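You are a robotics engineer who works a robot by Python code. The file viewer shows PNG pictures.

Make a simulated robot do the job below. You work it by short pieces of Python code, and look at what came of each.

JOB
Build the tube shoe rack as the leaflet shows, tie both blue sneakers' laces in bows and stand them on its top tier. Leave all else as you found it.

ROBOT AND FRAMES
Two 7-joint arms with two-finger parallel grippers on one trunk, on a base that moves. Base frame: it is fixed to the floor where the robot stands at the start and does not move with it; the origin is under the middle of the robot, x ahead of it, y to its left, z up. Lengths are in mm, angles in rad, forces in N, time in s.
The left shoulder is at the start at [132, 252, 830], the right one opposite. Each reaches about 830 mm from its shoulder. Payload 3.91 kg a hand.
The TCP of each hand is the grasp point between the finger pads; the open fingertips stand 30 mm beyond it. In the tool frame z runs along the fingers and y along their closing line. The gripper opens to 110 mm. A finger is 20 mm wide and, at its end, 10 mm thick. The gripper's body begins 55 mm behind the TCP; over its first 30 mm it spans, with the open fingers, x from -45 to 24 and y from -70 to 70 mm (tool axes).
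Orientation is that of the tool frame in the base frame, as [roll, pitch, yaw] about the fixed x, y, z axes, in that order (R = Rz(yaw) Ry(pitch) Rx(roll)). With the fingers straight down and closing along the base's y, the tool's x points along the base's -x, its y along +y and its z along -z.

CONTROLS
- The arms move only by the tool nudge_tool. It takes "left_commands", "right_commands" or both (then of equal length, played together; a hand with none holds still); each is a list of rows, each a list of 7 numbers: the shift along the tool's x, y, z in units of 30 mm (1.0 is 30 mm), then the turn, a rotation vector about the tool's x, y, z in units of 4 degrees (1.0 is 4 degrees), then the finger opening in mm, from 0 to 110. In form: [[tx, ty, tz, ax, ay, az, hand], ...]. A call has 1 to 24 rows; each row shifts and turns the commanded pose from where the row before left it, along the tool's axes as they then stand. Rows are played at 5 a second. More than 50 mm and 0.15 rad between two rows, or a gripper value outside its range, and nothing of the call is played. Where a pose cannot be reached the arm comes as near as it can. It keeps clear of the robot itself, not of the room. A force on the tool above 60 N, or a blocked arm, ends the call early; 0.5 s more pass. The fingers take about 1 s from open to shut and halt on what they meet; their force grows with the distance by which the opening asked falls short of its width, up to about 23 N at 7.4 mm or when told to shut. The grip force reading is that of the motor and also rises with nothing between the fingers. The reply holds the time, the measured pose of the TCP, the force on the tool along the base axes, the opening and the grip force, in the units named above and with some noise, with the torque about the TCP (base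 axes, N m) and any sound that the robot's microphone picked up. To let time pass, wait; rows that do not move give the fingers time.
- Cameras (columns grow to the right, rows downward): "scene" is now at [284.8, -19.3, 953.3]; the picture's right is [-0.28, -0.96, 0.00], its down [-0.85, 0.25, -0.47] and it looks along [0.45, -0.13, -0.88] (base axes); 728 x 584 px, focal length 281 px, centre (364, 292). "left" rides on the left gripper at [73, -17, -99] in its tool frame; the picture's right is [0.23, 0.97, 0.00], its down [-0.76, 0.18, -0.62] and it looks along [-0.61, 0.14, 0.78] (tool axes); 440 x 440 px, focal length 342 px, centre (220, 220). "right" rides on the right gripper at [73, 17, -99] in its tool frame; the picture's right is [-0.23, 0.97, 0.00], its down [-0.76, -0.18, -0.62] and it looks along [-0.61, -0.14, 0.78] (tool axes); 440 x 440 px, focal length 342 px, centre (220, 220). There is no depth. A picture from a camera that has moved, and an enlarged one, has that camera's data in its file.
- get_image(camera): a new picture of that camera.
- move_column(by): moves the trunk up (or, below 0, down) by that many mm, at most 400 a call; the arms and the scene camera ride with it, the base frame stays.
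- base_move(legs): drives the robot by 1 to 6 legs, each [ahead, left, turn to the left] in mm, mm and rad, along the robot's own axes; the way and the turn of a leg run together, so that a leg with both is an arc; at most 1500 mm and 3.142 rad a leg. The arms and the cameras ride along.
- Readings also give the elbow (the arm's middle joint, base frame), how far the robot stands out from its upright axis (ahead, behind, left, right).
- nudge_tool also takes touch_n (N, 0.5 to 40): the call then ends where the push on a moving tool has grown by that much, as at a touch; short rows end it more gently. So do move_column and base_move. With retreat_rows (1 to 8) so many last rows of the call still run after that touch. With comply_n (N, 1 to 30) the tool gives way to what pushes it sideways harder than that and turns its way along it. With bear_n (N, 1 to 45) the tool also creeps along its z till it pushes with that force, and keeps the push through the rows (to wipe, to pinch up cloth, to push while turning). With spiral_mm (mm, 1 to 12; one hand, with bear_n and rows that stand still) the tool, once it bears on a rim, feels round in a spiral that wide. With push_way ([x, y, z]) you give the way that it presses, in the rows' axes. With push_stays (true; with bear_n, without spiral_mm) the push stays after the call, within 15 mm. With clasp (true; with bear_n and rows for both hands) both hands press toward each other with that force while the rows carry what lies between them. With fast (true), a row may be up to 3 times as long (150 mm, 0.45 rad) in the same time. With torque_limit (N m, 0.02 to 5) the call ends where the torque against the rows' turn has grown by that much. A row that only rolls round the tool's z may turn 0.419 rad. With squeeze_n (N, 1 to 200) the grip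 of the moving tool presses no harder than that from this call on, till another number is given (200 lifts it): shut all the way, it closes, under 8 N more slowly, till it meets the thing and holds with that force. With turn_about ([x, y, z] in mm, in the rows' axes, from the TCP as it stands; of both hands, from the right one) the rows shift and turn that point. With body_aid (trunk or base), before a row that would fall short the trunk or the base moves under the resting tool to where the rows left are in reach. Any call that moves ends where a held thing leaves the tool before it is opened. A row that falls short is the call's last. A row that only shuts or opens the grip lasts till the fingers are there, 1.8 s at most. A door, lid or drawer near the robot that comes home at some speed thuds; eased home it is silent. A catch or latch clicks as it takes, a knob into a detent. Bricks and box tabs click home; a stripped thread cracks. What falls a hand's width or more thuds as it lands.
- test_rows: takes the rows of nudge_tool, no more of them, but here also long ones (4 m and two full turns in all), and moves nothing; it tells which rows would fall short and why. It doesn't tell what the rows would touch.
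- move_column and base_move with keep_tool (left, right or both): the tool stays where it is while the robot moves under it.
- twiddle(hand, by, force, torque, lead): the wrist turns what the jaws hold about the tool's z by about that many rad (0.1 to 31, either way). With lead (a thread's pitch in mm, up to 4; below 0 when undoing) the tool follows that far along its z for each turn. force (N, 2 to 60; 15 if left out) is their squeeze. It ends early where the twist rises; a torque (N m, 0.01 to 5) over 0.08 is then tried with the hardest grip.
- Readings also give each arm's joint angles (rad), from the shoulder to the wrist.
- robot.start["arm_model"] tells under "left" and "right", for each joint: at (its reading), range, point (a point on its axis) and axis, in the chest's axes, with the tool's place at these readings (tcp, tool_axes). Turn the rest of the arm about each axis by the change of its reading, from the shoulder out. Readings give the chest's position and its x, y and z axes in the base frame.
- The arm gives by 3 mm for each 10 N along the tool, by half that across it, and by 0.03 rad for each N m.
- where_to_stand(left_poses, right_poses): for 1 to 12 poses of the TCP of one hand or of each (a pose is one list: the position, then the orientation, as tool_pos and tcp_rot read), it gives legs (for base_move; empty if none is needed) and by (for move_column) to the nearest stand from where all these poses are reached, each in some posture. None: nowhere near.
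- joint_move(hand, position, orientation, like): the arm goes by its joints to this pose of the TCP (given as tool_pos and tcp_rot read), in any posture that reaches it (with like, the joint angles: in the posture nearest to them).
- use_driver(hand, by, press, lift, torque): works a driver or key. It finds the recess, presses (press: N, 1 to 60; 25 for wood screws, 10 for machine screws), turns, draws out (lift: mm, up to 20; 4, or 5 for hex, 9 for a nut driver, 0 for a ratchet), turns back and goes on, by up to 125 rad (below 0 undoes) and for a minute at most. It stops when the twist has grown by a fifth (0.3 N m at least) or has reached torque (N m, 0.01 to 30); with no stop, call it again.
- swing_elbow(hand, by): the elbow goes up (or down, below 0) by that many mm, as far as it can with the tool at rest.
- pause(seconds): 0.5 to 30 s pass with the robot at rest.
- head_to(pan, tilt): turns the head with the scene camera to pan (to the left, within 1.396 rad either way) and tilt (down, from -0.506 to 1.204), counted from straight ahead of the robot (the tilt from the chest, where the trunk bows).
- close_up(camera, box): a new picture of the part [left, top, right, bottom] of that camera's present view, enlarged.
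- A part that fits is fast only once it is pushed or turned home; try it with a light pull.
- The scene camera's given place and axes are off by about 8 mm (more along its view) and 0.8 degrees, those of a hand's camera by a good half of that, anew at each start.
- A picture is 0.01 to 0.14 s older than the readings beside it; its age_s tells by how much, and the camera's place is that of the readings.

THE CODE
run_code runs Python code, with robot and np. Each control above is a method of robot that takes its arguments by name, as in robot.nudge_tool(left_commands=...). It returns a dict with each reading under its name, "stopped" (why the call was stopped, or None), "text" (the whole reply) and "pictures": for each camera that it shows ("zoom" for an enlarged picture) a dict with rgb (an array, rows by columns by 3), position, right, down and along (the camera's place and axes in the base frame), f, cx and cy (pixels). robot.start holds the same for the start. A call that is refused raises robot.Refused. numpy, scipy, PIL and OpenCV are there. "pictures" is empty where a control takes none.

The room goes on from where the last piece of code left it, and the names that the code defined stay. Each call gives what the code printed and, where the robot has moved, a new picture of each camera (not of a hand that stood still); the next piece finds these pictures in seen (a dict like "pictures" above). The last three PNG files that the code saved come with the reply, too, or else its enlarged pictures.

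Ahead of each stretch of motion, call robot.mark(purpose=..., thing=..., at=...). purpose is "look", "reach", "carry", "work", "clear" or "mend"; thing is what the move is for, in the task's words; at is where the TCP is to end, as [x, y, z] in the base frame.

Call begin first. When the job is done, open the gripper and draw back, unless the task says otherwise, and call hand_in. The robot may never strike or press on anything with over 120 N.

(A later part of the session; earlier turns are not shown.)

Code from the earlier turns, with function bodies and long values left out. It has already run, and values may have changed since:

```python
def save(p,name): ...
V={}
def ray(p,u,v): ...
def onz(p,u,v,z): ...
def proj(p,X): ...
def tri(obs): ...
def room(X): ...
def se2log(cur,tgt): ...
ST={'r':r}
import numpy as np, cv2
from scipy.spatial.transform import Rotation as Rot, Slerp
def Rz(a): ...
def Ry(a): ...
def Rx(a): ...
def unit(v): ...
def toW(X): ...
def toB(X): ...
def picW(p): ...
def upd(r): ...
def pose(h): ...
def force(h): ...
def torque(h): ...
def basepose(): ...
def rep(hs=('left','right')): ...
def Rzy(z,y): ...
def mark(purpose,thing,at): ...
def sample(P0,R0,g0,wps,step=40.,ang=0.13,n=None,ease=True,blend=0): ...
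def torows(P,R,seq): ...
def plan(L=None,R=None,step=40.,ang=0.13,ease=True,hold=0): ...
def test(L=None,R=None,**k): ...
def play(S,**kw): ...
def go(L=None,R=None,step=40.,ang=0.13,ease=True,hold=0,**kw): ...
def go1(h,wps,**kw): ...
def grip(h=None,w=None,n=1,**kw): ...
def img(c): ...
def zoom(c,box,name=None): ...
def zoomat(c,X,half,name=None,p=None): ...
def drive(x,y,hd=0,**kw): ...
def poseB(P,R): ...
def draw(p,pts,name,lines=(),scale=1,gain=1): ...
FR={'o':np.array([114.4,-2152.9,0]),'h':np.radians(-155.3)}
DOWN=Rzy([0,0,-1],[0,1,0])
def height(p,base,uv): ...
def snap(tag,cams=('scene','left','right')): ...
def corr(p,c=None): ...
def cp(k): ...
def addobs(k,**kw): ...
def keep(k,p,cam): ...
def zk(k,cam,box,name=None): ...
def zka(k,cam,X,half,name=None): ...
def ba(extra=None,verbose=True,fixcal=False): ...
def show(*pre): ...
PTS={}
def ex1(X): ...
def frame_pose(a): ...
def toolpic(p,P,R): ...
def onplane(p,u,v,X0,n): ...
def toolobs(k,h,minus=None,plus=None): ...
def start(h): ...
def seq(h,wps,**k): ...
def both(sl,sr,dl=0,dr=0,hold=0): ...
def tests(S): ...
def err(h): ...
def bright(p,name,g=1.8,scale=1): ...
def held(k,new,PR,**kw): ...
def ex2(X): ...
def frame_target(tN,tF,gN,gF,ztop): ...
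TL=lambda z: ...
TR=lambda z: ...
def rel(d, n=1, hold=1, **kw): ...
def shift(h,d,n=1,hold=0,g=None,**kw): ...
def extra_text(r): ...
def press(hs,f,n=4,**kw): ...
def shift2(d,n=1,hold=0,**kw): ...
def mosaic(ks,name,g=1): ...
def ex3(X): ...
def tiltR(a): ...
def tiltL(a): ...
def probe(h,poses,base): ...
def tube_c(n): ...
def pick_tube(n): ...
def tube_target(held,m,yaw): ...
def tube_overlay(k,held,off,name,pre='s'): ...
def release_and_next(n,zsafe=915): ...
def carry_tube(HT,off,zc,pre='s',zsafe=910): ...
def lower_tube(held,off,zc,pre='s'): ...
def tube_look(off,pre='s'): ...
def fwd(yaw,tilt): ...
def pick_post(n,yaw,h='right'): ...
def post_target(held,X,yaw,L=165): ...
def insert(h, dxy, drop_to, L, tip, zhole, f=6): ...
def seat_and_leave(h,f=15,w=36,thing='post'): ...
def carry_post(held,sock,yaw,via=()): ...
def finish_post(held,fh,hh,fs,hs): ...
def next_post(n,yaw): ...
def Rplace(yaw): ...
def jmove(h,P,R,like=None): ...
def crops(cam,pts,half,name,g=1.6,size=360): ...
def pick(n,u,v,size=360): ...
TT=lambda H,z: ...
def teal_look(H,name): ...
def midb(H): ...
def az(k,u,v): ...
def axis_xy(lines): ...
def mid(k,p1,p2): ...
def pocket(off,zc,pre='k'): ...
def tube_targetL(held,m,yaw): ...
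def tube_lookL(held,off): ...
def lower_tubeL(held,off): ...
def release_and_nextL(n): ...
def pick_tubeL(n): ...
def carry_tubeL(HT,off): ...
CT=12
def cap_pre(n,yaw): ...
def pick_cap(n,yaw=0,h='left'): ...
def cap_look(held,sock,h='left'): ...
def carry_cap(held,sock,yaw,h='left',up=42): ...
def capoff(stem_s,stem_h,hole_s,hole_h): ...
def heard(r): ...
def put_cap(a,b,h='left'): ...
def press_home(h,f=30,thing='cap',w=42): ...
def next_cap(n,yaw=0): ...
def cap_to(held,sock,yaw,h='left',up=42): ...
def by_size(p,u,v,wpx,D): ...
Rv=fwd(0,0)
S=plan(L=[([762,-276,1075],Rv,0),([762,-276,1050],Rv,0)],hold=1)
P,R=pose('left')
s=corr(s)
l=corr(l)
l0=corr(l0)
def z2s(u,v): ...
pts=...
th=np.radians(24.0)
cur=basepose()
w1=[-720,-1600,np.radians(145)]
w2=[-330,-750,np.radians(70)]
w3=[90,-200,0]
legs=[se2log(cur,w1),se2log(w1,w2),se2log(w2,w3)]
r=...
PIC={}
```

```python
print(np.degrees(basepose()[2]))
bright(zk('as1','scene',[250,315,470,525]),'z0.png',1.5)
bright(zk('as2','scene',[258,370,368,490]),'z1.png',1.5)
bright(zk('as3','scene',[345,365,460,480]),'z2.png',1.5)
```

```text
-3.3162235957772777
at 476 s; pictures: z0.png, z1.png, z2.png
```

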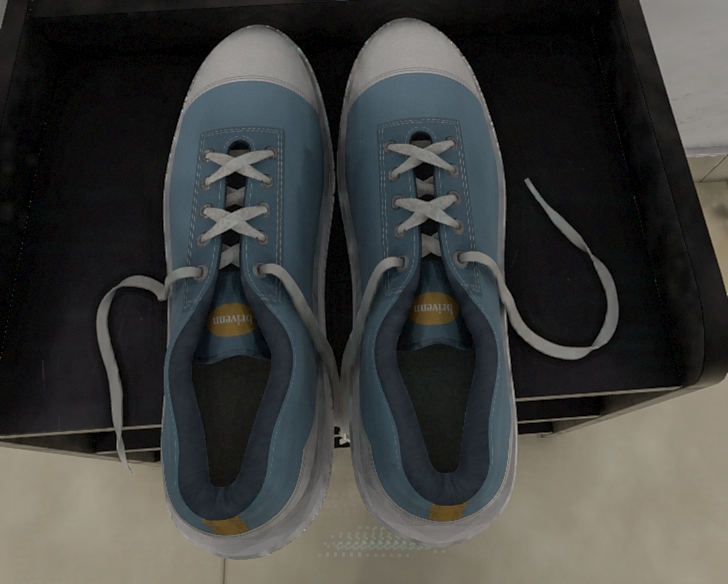

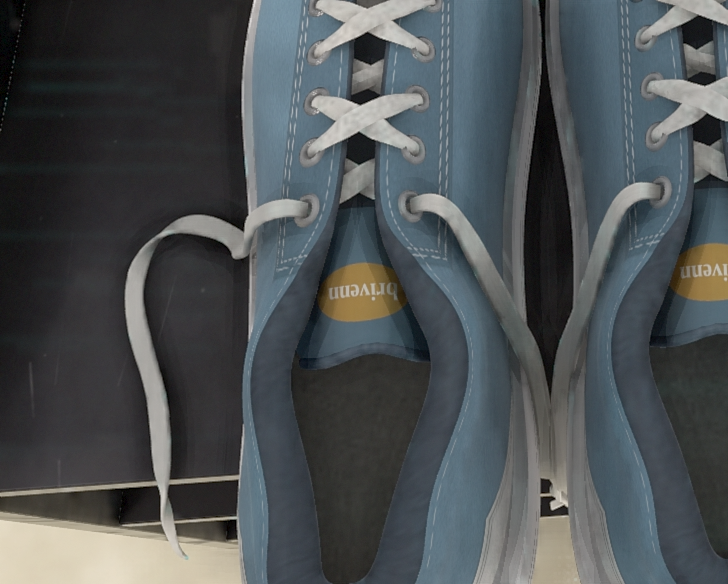

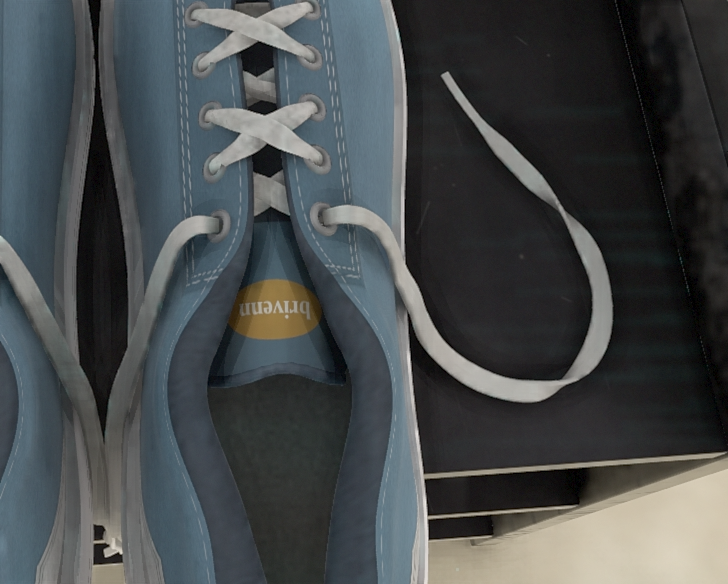

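```python
s0=picW(robot.start['pictures']['scene']);s0['cam']='scene';PIC['s0']=s0
l2=picW(V['l2z']);l2['cam']='left';PIC['l2']=l2
def T3(**kw):
    obs=[]
    for k,uv in kw.items():
        if k=='s0': uv=(290+(uv[0]-364)/2.433,270+(uv[1]-292)/2.433)
        obs.append((cp(k),*uv))
    return tri(obs)
F={'eLL':dict(as1=(203,271),s0=(273,289),l2=(265,190)),'eLR':dict(as1=(260,269),s0=(316,263),l2=(232,196)),'eRL':dict(as1=(403,263),s0=(398,214),l2=(162,208)),'eRR':dict(as1=(460,259),s0=(432,187)),
'tongueL':dict(as1=(231,320),s0=(316,302),l2=(245,166)),'agletR':dict(as1=(527,180),s0=(455,187),l2=(129,251)),'agletL':dict(as1=(130,470),s0=(318,477),l2=(315,58)),'heeltabL':dict(as1=(224,519),s0=(376,367),l2=(216,69)),
'toeL':dict(as1=(262,80),s0=(228,207),l2=(295,293)),'x2L':dict(as1=(234,222),s0=(281,251),l2=(259,217)),'x1L':dict(as1=(240,164),s0=(264,233),l2=(270,245))}
for n,o in F.items(): print(n,*T3(**o))
p=cp('as3');pts=[(325,216,566),(360,215,568),(390,245,548),(405,285,510),(425,335,470),(465,375,457),(520,393,456),(565,382,456),(595,345,456),(603,295,456),(585,240,456),(555,200,456),(500,150,456),(470,110,456),(446,73,456)]
X=np.array([onz(p,*a) for a in pts]);print(X,np.linalg.norm(np.diff(X,axis=0),axis=1).sum())
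p=cp('as1');print('toe',onz(p,262,25,480),'heel',onz(p,228,558,480),'width',onz(p,165,200,480),onz(p,332,200,480))
p=cp('as');print('knees',onz(p,280,557,300),onz(p,450,555,300))
```

```text
eLL [ 558.4 -158.9  561.8] [2.2, 2.6, 0.7]
eLR [ 556.4 -189.2  565.5] [0.1, 0.3, 0.3]
eRL [ 556.1 -257.1  562.8] [1.1, 0.8, 1.1]
eRR [ 553.3 -285.5  573.6] [0.7, 0.7]
tongueL [ 537.1 -173.7  553.4] [0.7, 1.0, 1.4]
agletR [ 622.8 -343.8  469.2] [1.0, 0.6, 0.5]
agletL [ 483.7 -103.1  437.7] [0.4, 0.5, 0.8]
heeltabL [ 459.5 -174.6  564.4] [2.7, 4.5, 6.5]
toeL [ 685.1 -173.4  513.2] [7.9, 5.7, 4.1]
x2L [ 580.9 -174.4  563. ] [1.2, 2.6, 3.0]
x1L [ 614.2 -174.5  550.4] [0.5, 2.4, 2.7]
[[ 556.1 -286.2  566. ]
 [ 555.4 -295.2  568. ]
 [ 551.7 -305.1  548. ]
 [ 548.4 -313.7  510. ]
 [ 540.9 -324.1  470. ]
 [ 530.7 -337.1  457. ]
 [ 524.8 -353.8  456. ]
 [ 527.1 -368.7  456. ]
 [ 537.1 -380.6  456. ]
 [ 551.6 -386.6  456. ]
 [ 568.7 -384.6  456. ]
 [ 582.  -377.3  456. ]
 [ 599.4 -361.8  456. ]
 [ 613.7 -353.9  456. ]
 [ 627.2 -347.6  456. ]] 284.908645153724
toe [ 738.5 -174.7  480. ] heel [ 444.2 -166.4  480. ] width [ 619.4 -118.6  480. ] [ 613.5 -221.   480. ]
knees [382.9 -87.6 300. ] [ 369.  -382.8  300. ]
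at 476 s; pictures: none, as the robot has not moved
```

```python
lib6='''
AM=robot.start['arm_model']
def rotm(a,t):
    K=np.array([[0,-a[2],a[1]],[a[2],0,-a[0]],[-a[1],a[0],0]]);return np.eye(3)+np.sin(t)*K+(1-np.cos(t))*K@K
ARM={h:dict(q0=np.array(m['at']),rng=np.array(m['range']),pt=np.array(m['point'],float),ax=np.array([unit(a) for a in m['axis']]),tcp=np.array(m['tcp']),R=Rot.from_matrix(np.array(m['tool_axes']).T).as_matrix()) for h,m in AM.items()}
def chest():
    a=ST['all'];return toW(a['chest position']),FR['R'].T@np.array(a['chest axes']).T
def fk(h,q,ch=None):
    m=ARM[h];c,C=ch or chest();R=C.copy();t=c.copy();ps=[];axs=[]
    for i in range(7):
        ps.append(R@m['pt'][i]+t);axs.append(R@m['ax'][i])
        r=rotm(m['ax'][i],q[i]-m['q0'][i]);t=t+R@(m['pt'][i]-r@m['pt'][i]);R=R@r
    return R@m['tcp']+t,R@m['R'],np.array(ps),np.array(axs)
def ik(h,P,R,q,ch=None,it=60,qn=None):
    q=np.array(q,float);m=ARM[h];ch=ch or chest()
    for k in range(it):
        p,r,ps,ax=fk(h,q,ch);e=np.concatenate([(P-p)/200,Rot.from_matrix(R@r.T).as_rotvec()])
        if np.abs(e).max()<2e-3 and qn is None: break
        J=np.vstack([np.cross(ax,p-ps).T/200,ax.T]);Ji=J.T@np.linalg.inv(J@J.T+1e-3*np.eye(6));dq=Ji@e
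        if qn is not None and k<it-8: dq+=(np.eye(7)-Ji@J)@(0.15*(np.array(qn)-q))
        q=np.clip(q+dq*min(1,.35/np.abs(dq).max()),m['rng'][:,0],m['rng'][:,1])
    p,r,ps,ax=fk(h,q,ch)
    return q,np.linalg.norm(P-p)+200*Rot.from_matrix(R@r.T).magnitude(),ps
def qnow(h): return np.array(ST['all'][h+'_joint angles'])
def TOP(az,pitch,roll=0):
    # fingers point along azimuth az, pitch degrees below level; camera on top; roll about the fingers
    return Rz(az)@Ry(pitch-90)@Rz(180)@DOWN@Rz(roll)
def tipP(T,R,d=24): return np.array(T,float)-R[:,2]*d
def t2(Ls,Rs):
    a={}
    for h,s in(('left',Ls),('right',Rs)):
        if s: a[h+'_commands']=torows(*pose(h),[(np.array(P,float),R,g) for P,R,g in s])
    return robot.test_rows(**a)['text']
'''
exec(lib6)
for h in('left','right'):
    p,r,ps,ax=fk(h,qnow(h));print(p-pose(h)[0],Rot.from_matrix(r@pose(h)[1].T).magnitude(),ps[3],toW(ST['all'][h+'_elbow']))
print(np.round(TOP(70,10),2))
c=np.array([620,-240,760.])
for gap in (60,30,15,5,0,-10):
    Rl=tiltL(45);Rr=tiltR(45)
    print(gap,t2([([600,0,740],Rl,0),(tipP(c+[0,gap/2+7,0],Rl,30),Rl,0)],[([600,-450,740],Rr,0),(tipP(c-[0,gap/2+7,0],Rr,30),Rr,0)])[:260])
```

```text
[ 0.2  0.6 -1.5] 0.0014204364273309811 [430.4 324.  741.9] [430.3 323.2 741.8]
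[ 0.4  0.5 -0.5] 0.001702433283405643 [ 427.2 -766.6  731.5] [ 425.2 -767.   734.4]
[[ 0.1  0.9  0.3]
 [ 0.2 -0.3  0.9]
 [ 1.  -0.  -0.2]]
60 left hand would fall short: row 1, 2 (row 1: joint 4 at its end (1 is at the shoulder); short by 220.0 mm and 1.78 rad; another posture of the arm reaches the last pose; with body_aid the robot looks for a place from which the rows are in reach)
30 left hand would fall short: row 1, 2 (row 1: joint 4 at its end (1 is at the shoulder); short by 220.0 mm and 1.78 rad; another posture of the arm reaches the last pose; with body_aid the robot looks for a place from which the rows are in reach)
15 left hand would fall short: row 1, 2 (row 1: joint 4 at its end (1 is at the shoulder); short by 220.0 mm and 1.78 rad; another posture of the arm reaches the last pose; with body_aid the robot looks for a place from which the rows are in reach)
5 left hand would fall short: row 1, 2 (row 1: joint 4 at its end (1 is at the shoulder); short by 220.0 mm and 1.78 rad; another posture of the arm reaches the last pose; with body_aid the robot looks for a place from which the rows are in reach)
0 left hand would fall short: row 1, 2 (row 1: joint 4 at its end (1 is at the shoulder); short by 220.0 mm and 1.78 rad; another posture of the arm reaches the last pose; with body_aid the robot looks for a place from which the rows are in reach)
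-10 left hand would fall short: row 1, 2 (row 1: joint 4 at its end (1 is at the shoulder); short by 220.0 mm and 1.78 rad; another posture of the arm reaches the last pose; with body_aid the robot looks for a place from which the rows are in reach)
at 476 s; pictures: scene
```

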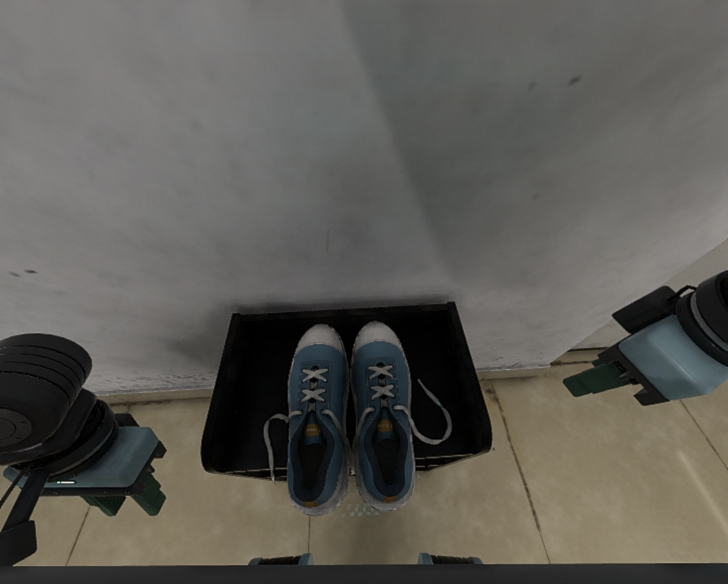

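```python
mark('reach','blue sneakers',[460,-120,680])
drive(40,-222,0,keep_tool='both');CMD={};rep()
S=plan(L=[([480,30,650],fwd(-30,0),40),([440,-60,690],tiltL(20),40)],R=[([500,-450,700],fwd(40,0),40),([440,-390,690],tiltR(20),40)],hold=1)
if tests(S): play(S);rep()
snap('b')
c=np.array([560,-222,740.])
for gap in (60,30,15,5,0,-10):
    Rl=tiltL(45);Rr=tiltR(45)
    print(gap,t2([([540,-60,740],Rl,0),(tipP(c+[0,gap/2+7,0],Rl,30),Rl,0)],[([540,-390,740],Rr,0),(tipP(c-[0,gap/2+7,0],Rr,30),Rr,0)])[:200])
```

```text
base [  41.5 -220.3] -0.11 None [571.0, 321.0, 573.0, 587.0]
left P [478.2  44.6 550. ] z [-0.38, 0.017, -0.925] y [0.051, 0.999, -0.002] F [0.6 0.9 1.2] T [0.03, 0.03, -0.01] w 39.9 gf 0.0 q [1.69, 0.91, -1.08, 2.01, 1.52, -1.9, 1.0]
right P [ 554.  -496.   672.1] z [0.075, 0.08, -0.994] y [-0.393, 0.919, 0.044] F [ 0.8  0.3 -0.7] T [-0.0, -0.01, -0.02] w 39.7 gf 0.1 q [1.73, 0.93, -0.7, 2.1, 1.4, -1.93, 0.58]
t 479.0 stopped None []
every row is in reach
left P [440.4 -60.4 691.6] z [0.003, -0.339, -0.941] y [1.0, 0.005, 0.001] F [-0.1  0.3 -0.5] T [-0.02, 0.01, 0.01] w 39.9 gf 0.0 q [1.95, 0.93, -0.97, 2.45, 1.66, -1.58, -0.11]
right P [ 438.8 -390.4  690.9] z [-0.002, 0.338, -0.941] y [-1.0, 0.001, 0.002] F [ 0.5 -0.  -0.1] T [0.01, -0.02, -0.02] w 40.5 gf 0.2 q [1.94, 1.0, -0.98, 2.47, 1.68, -1.55, -0.15]
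t 483.2 stopped None []
60 every row is in reach
30 every row is in reach
15 every row is in reach
5 every row is in reach
0 every row is in reach
-10 every row is in reach
at 483 s; pictures: scene, right, left
```

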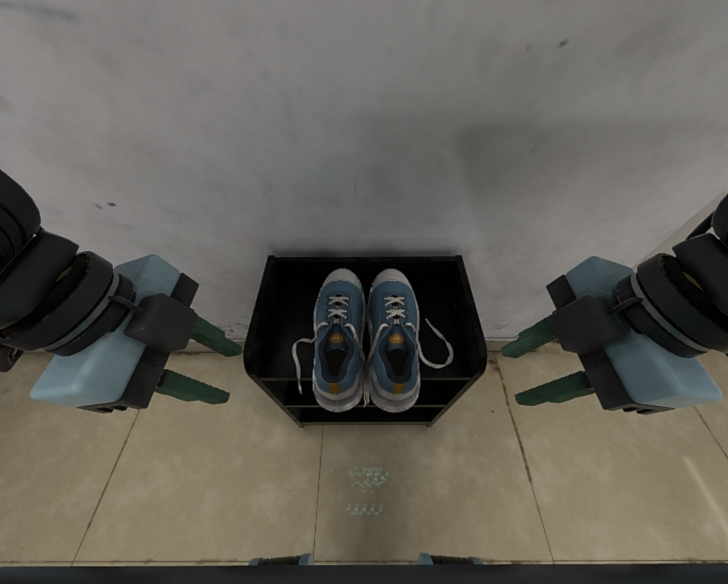

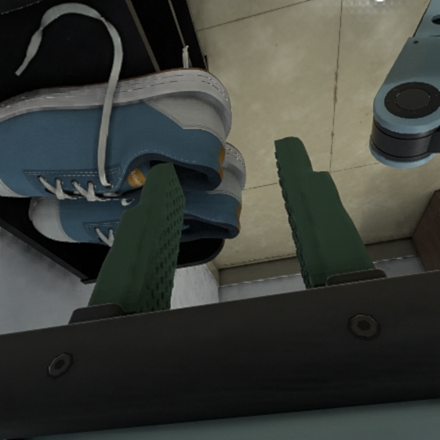

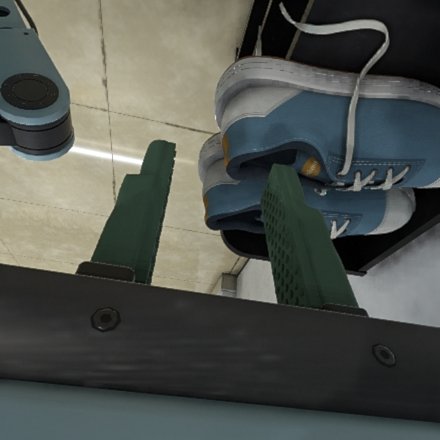

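```python
bright(zk('bl1','left',[190,0,440,250]),'z0.png',1.5,scale=2)
bright(zk('bs1','scene',[285,260,460,425]),'z1.png',1.5)
bright(zk('br1','right',[0,0,260,260]),'z2.png',1.5,scale=2)
O=np.array([540,-222,640.])
for azb,azp in ((70,-45),(60,-50),(75,-60),(60,-60)):
    Rb=TOP(azb,12);Rp_=TOP(azp,22);db=Rb[:,2];far=Rz(-90)@unit(db*[1,1,0])
    tipB=O+[15,25,60];strand=tipB-db*48+far*18;Tp=strand+[0,0,-28]
    Ls=[([480,-60,740],TOP(-80,45),0),(tipP(Tp-Rp_[:,2]*50,Rp_),Rp_,0),(tipP(Tp,Rp_,18),Rp_,20)]
    Rs=[([480,-390,740],TOP(80,45),0),(tipP(tipB,Rb,30),Rb,0),(tipP(tipB,Rb,30),Rb,0)]
    print(azb,azp,t2(Ls,Rs)[:330])
```

```text
70 -45 left hand would fall short: row 1, 2, 3 (row 1: joint 4 at its end (1 is at the shoulder); short by 45.0 mm and 2.251 rad; another posture of the arm reaches the last pose; with body_aid the robot looks for a place from which the rows are in reach)
right hand would fall short: row 1, 2 (row 1: joint 4 at its end (1 is at the sho
60 -50 left hand would fall short: row 1, 2 (row 1: joint 4 at its end (1 is at the shoulder); short by 45.0 mm and 2.251 rad; another posture of the arm reaches the last pose; with body_aid the robot looks for a place from which the rows are in reach)
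right hand would fall short: row 1, 2 (row 1: joint 4 at its end (1 is at the should
75 -60 left hand would fall short: row 1, 2 (row 1: joint 4 at its end (1 is at the shoulder); short by 45.0 mm and 2.251 rad; another posture of the arm reaches the last pose; with body_aid the robot looks for a place from which the rows are in reach)
right hand would fall short: row 1, 2, 3 (row 1: joint 4 at its end (1 is at the sho
60 -60 left hand would fall short: row 1, 2 (row 1: joint 4 at its end (1 is at the shoulder); short by 45.0 mm and 2.251 rad; another posture of the arm reaches the last pose; with body_aid the robot looks for a place from which the rows are in reach)
right hand would fall short: row 1, 2 (row 1: joint 4 at its end (1 is at the should
at 483 s; pictures: scene, z0.png, z1.png, z2.png
```

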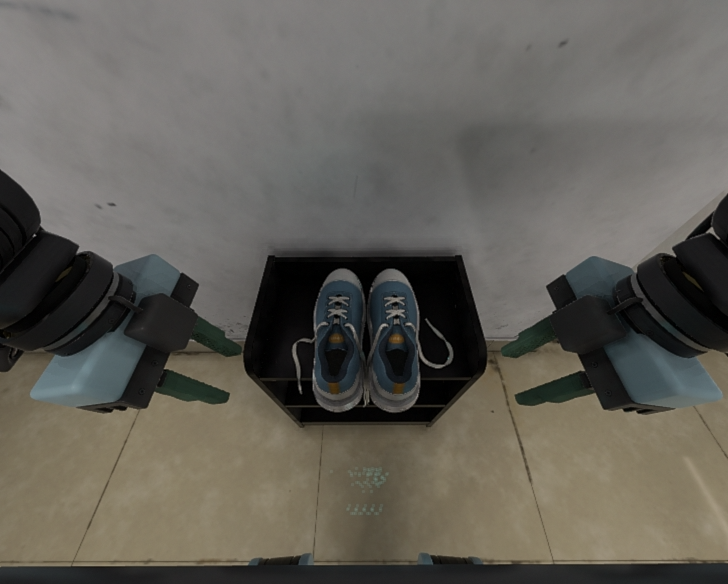

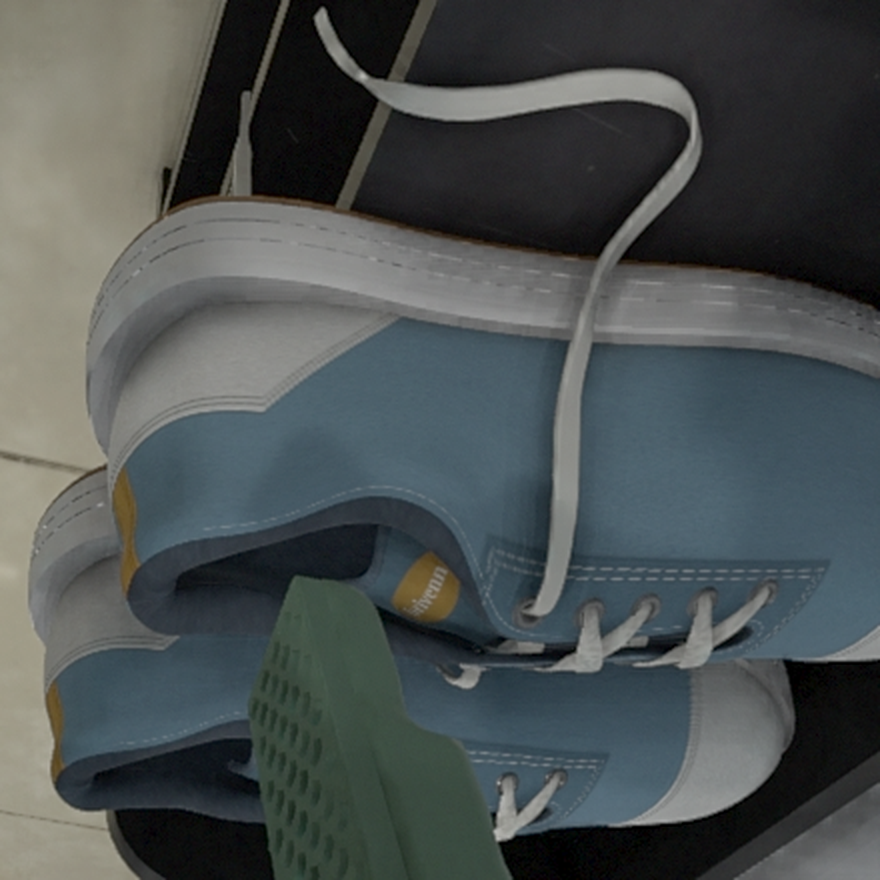

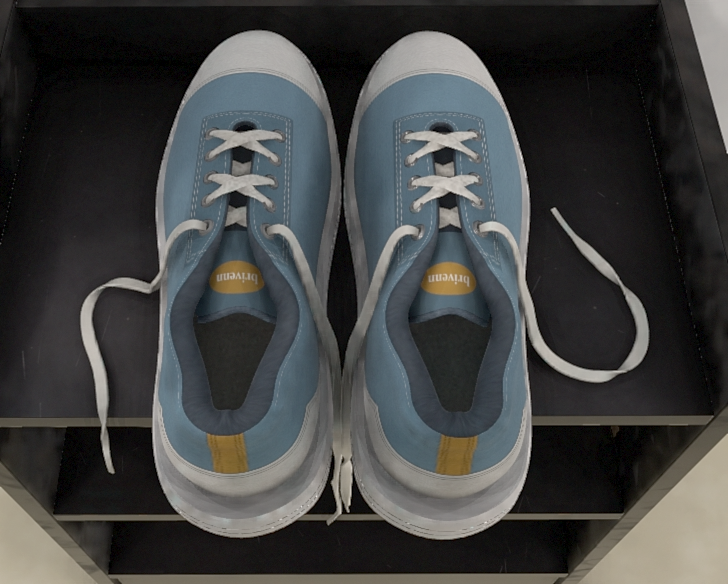

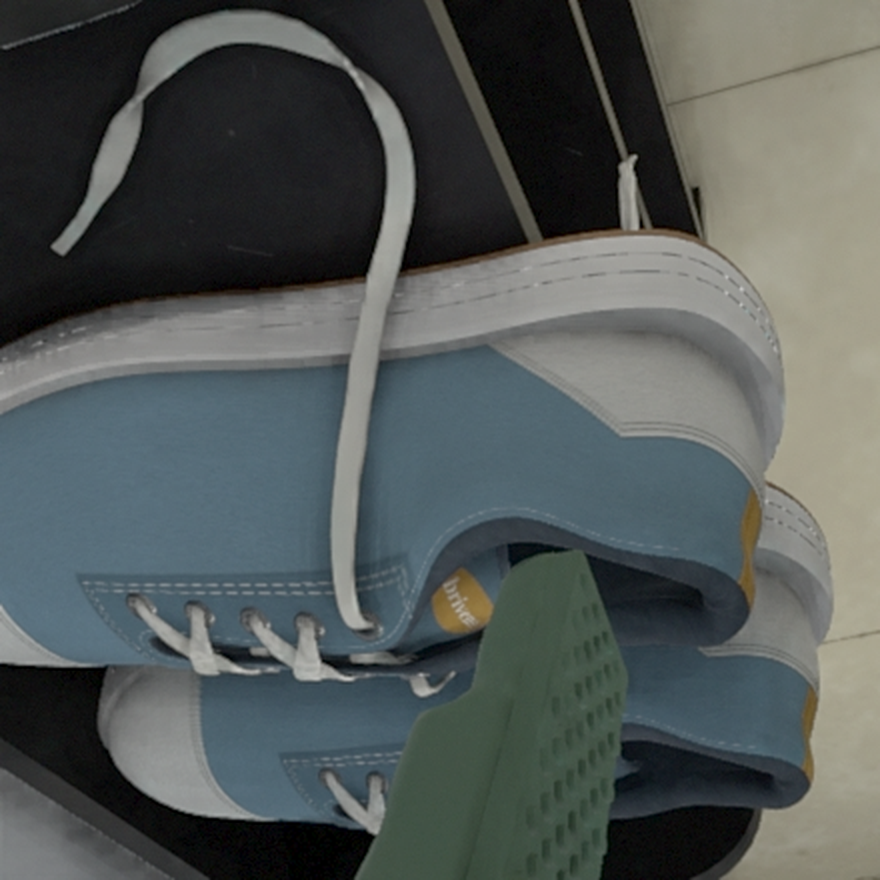

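```python
F={'tabtopL':dict(bs1=(226,433),as1=(224,519),bl1=(65,299)),'tabbotL':dict(bs1=(231,471),bl1=(60,236)),'innerL':dict(bs1=(224,409),as1=(222,487),bl1=(89,290)),
'tabtopR':dict(bs1=(458,436),as1=(447,505),br1=(374,300)),'tabbotR':dict(bs1=(455,473),br1=(377,245)),'innerR':dict(bs1=(458,411),as1=(445,472),br1=(350,300)),
'eLL':dict(bs1=(207,226),as1=(203,271),bl1=(264,306)),'eRR':dict(bs1=(481,228),as1=(460,259),br1=(185,313)),'e1LL':dict(bs1=(213,133),as1=(206,151),bl1=(383,295)),'e1RR':dict(bs1=(477,134),as1=(452,141),br1=(68,302)),
'tongueL':dict(bs1=(237,277),as1=(231,320),bl1=(213,294)),'agletL':dict(bs1=(111,471),as1=(130,470),bl1=(160,5)),'agletR':dict(bs1=(553,209),as1=(527,180),br1=(29,125))}
for n,o in F.items():
    X,e=T3(**o);PTS[n]=X;print(n,X,e)
p=cp('bs1');print('opening widths',[np.linalg.norm(onz(p,a,v,550)-onz(p,b,v,550)) for a,b,v in((212,241,400),(203,256,375),(194,272,340))],onz(p,226,400,550),onz(p,229,375,550))
```

```text
tabtopL [ 462.5 -177.1  569.2] [0.5, 2.1, 2.0]
tabbotL [ 458.7 -175.3  529.6] [0.0, 0.0]
innerL [ 473.7 -174.7  562.8] [0.6, 2.4, 1.9]
tabtopR [ 460.5 -268.4  573. ] [0.3, 0.4, 0.7]
tabbotR [ 456.1 -270.1  538.3] [0.3, 0.3]
innerR [ 471.8 -269.2  570.4] [0.8, 0.7, 1.4]
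eLL [ 559.4 -160.6  562. ] [0.5, 1.6, 1.1]
eRR [ 554.3 -285.3  570.8] [0.1, 0.1, 0.1]
e1LL [ 626.  -155.2  541.8] [1.2, 1.0, 0.6]
e1RR [ 619.6 -290.6  551. ] [0.6, 0.5, 0.1]
tongueL [ 539.7 -173.8  548.8] [1.2, 2.0, 1.2]
agletL [ 485.6 -101.6  431.5] [0.7, 1.4, 0.8]
agletR [ 620.8 -343.4  473.5] [0.5, 0.4, 0.1]
opening widths [np.float64(12.349016614921613), np.float64(22.909771004826638), np.float64(34.44483115759684)] [ 482.5 -173.5  550. ] [ 493.6 -174.   550. ]
at 483 s; pictures: none, as the robot has not moved
```

```python
HL=np.array([473,-175.0,556]);HR=np.array([471,-269.5,556])
RHL=Rz(0)@tiltL(9);RHR=Rz(-1.5)@tiltR(9)
mark('reach','blue sneakers by their heels',HL)
S=plan(L=[(HL+[0,25,90],RHL,46),(HL+[0,6,56],RHL,46)],R=[(HR+[0,-25,90],RHR,46),(HR+[0,-6,56],RHR,46)],step=30,hold=2)
if tests({'left':S['left']+[(HL,RHL,46)],'right':S['right']+[(HR,RHR,46)]}):
    play(S);rep();snap('c')
    for i,(h,H,Rm,k) in enumerate((('left',HL,RHL,'cl'),('right',HR,RHR,'cr'))):
        L=[]
        for s in(-1,1):
            c=H+Rm@np.array([0,0,-12]);L.append([c+Rm@np.array([x,s*y,0]) for x,y in((-10,23),(10,23),(10,36),(-10,36),(-10,23))])
        draw(cp(k),[PTS[n] for n in('tabtopL','innerL','tabtopR','innerR')],f'z{i}.png',lines=L,scale=2,gain=1.6)
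```

```text
every row is in reach
left P [ 475.8 -169.7  614.8] z [-0.001, -0.159, -0.987] y [1.0, 0.003, -0.002] F [ 0.7 -0.3  0. ] T [-0.01, -0.03, -0.02] w 45.6 gf 0.0 q [1.97, 0.47, -1.3, 2.17, 1.34, -1.68, 0.05]
right P [ 472.4 -277.   611. ] z [0.005, 0.154, -0.988] y [-1.0, 0.028, -0.001] F [ 0.3  0.3 -0.1] T [0.0, 0.01, 0.01] w 45.5 gf 0.0 q [1.95, 0.51, -1.29, 2.21, 1.32, -1.68, 0.08]
t 485.5 stopped None []
at 486 s; pictures: scene, right, left, z0.png, z1.png
```

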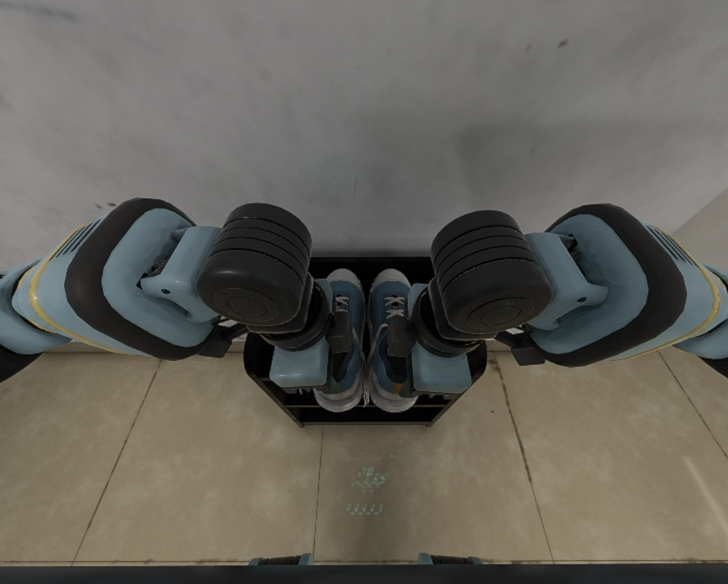

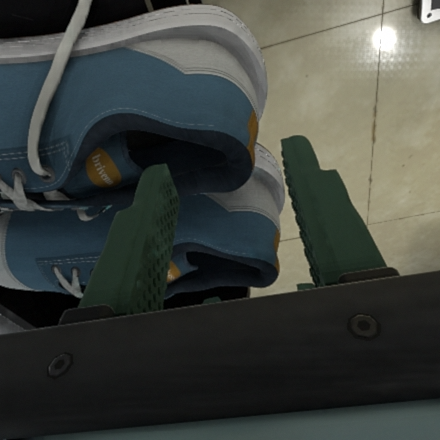

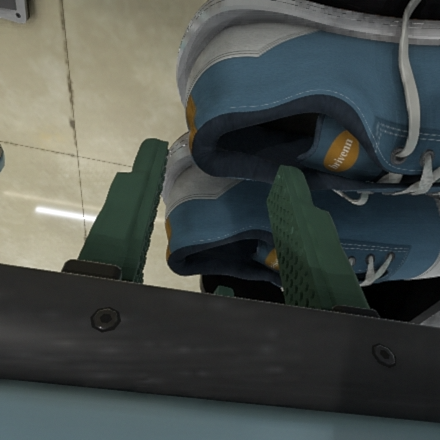

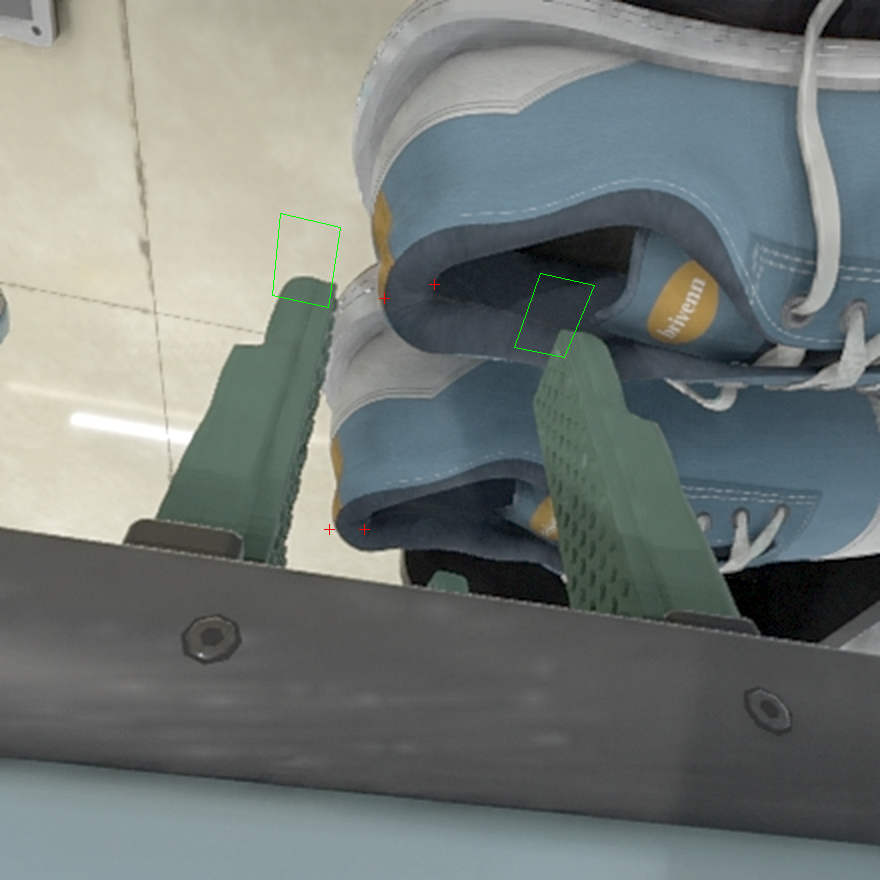

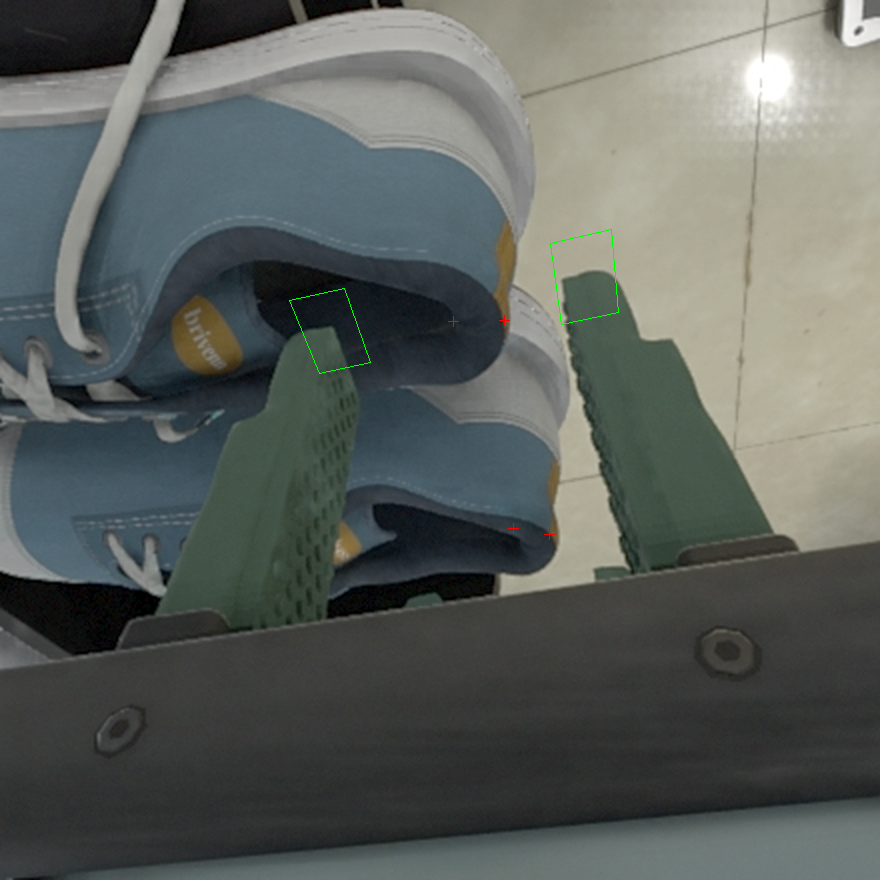

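```python
import inspect
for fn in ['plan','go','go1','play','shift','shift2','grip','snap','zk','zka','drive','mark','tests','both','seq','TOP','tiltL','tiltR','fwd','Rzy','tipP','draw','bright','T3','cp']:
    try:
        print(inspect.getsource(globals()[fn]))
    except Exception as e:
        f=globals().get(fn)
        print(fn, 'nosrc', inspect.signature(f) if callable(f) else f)
rep('left'); rep('right')
print(HL,HR); print(RHL); print(RHR)
snap('h0')
```

```text
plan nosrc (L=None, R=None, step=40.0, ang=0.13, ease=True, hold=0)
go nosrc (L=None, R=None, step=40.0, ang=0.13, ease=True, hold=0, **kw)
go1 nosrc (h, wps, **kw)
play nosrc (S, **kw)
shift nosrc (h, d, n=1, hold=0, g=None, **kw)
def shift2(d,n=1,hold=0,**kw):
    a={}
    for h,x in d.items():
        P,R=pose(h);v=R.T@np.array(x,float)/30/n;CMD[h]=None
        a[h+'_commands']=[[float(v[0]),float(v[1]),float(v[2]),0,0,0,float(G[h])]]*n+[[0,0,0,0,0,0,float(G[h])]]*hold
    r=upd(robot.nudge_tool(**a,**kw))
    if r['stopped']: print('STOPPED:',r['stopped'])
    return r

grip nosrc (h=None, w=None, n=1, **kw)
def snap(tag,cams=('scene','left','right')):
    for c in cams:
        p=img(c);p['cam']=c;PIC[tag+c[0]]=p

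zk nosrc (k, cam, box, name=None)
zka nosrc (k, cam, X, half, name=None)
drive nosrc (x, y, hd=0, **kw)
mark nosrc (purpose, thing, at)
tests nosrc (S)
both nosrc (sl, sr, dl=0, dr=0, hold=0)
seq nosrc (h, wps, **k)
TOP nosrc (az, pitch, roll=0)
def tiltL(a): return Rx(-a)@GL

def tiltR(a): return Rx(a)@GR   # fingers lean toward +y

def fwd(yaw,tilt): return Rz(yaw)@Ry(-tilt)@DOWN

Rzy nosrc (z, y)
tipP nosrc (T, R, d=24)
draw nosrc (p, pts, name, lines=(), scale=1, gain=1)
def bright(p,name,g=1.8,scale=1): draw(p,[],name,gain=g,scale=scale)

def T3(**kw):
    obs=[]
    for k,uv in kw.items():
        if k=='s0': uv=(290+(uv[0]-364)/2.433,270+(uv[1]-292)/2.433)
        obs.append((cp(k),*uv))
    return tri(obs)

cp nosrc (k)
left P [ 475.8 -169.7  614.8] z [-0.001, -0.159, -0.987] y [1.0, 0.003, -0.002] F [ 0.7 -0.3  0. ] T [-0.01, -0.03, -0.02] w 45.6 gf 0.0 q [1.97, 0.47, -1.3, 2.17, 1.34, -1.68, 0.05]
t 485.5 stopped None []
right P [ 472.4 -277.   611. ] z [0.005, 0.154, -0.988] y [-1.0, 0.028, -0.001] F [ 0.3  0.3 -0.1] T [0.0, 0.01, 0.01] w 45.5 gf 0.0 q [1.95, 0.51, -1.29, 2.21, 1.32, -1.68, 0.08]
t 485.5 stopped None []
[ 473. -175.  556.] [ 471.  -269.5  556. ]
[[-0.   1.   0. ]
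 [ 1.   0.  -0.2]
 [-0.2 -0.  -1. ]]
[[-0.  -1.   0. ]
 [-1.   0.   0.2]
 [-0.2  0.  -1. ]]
at 486 s; pictures: none, as the robot has not moved
```

```python
bright(PIC['h0s'],'a.png',1.2,1.5); bright(PIC['h0l'],'b.png',1.2,1.6); bright(PIC['h0r'],'c.png',1.2,1.6)
import dis
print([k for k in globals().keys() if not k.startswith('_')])
```

```text
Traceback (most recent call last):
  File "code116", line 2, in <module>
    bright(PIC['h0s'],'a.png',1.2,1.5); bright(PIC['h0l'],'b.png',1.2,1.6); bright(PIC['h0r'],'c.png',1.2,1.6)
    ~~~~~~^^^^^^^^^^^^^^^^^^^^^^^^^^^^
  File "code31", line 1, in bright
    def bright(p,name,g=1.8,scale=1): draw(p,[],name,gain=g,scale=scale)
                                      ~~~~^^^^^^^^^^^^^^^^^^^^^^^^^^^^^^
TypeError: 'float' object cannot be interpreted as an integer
at 486 s; pictures: none, as the robot has not moved
```

```python
bright(PIC['h0s'],'a.png',1.2,2); bright(PIC['h0l'],'b.png',1.2,2); bright(PIC['h0r'],'c.png',1.2,2)
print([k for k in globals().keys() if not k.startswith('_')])
```

```text
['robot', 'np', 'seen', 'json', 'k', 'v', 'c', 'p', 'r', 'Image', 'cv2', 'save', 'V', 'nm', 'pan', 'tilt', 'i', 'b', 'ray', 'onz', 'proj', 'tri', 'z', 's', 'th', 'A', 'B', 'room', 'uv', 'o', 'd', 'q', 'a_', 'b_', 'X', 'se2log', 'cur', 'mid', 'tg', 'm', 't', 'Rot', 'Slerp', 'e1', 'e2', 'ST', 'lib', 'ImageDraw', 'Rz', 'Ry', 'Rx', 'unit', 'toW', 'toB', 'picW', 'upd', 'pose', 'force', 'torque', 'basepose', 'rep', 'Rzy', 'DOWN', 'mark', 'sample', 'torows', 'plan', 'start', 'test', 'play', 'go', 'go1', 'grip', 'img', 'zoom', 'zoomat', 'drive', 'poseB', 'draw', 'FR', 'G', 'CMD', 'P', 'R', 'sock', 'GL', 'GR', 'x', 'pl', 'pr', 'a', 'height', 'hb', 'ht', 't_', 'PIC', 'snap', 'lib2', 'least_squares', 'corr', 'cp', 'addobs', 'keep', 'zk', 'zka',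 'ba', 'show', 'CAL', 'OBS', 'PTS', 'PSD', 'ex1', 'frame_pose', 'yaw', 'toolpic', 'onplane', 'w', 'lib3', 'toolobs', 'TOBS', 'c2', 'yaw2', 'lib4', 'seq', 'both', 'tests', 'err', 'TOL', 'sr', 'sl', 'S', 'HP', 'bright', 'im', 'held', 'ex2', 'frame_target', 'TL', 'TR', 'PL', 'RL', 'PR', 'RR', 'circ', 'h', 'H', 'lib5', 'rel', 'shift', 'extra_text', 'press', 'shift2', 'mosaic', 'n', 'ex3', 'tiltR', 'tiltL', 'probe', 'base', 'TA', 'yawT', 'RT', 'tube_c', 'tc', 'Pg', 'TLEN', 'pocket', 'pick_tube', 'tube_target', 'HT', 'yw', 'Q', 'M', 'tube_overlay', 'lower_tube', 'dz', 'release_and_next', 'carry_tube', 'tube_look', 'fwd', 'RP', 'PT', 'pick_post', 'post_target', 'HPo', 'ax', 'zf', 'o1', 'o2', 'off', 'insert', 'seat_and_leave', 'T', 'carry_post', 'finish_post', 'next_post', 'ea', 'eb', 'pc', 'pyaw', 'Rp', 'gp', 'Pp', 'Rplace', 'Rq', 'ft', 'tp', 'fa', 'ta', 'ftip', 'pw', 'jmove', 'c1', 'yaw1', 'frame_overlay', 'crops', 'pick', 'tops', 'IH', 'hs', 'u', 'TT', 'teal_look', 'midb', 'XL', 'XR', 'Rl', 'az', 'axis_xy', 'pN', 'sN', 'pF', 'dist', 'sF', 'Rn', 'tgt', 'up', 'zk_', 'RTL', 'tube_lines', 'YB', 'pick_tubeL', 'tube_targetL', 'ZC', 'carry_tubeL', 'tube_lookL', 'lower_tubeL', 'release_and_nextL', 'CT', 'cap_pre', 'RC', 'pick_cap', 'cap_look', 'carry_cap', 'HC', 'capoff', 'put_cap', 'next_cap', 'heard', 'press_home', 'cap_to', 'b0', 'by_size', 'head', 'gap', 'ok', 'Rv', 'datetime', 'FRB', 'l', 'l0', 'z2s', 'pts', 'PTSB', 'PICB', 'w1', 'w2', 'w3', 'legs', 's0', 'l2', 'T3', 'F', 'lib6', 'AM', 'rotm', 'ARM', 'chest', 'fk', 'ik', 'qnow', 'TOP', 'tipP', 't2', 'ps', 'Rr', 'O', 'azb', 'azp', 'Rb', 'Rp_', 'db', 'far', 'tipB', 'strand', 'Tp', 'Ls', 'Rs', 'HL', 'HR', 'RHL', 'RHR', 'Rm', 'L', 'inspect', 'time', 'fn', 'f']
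at 486 s; pictures: a.png, b.png, c.png
```

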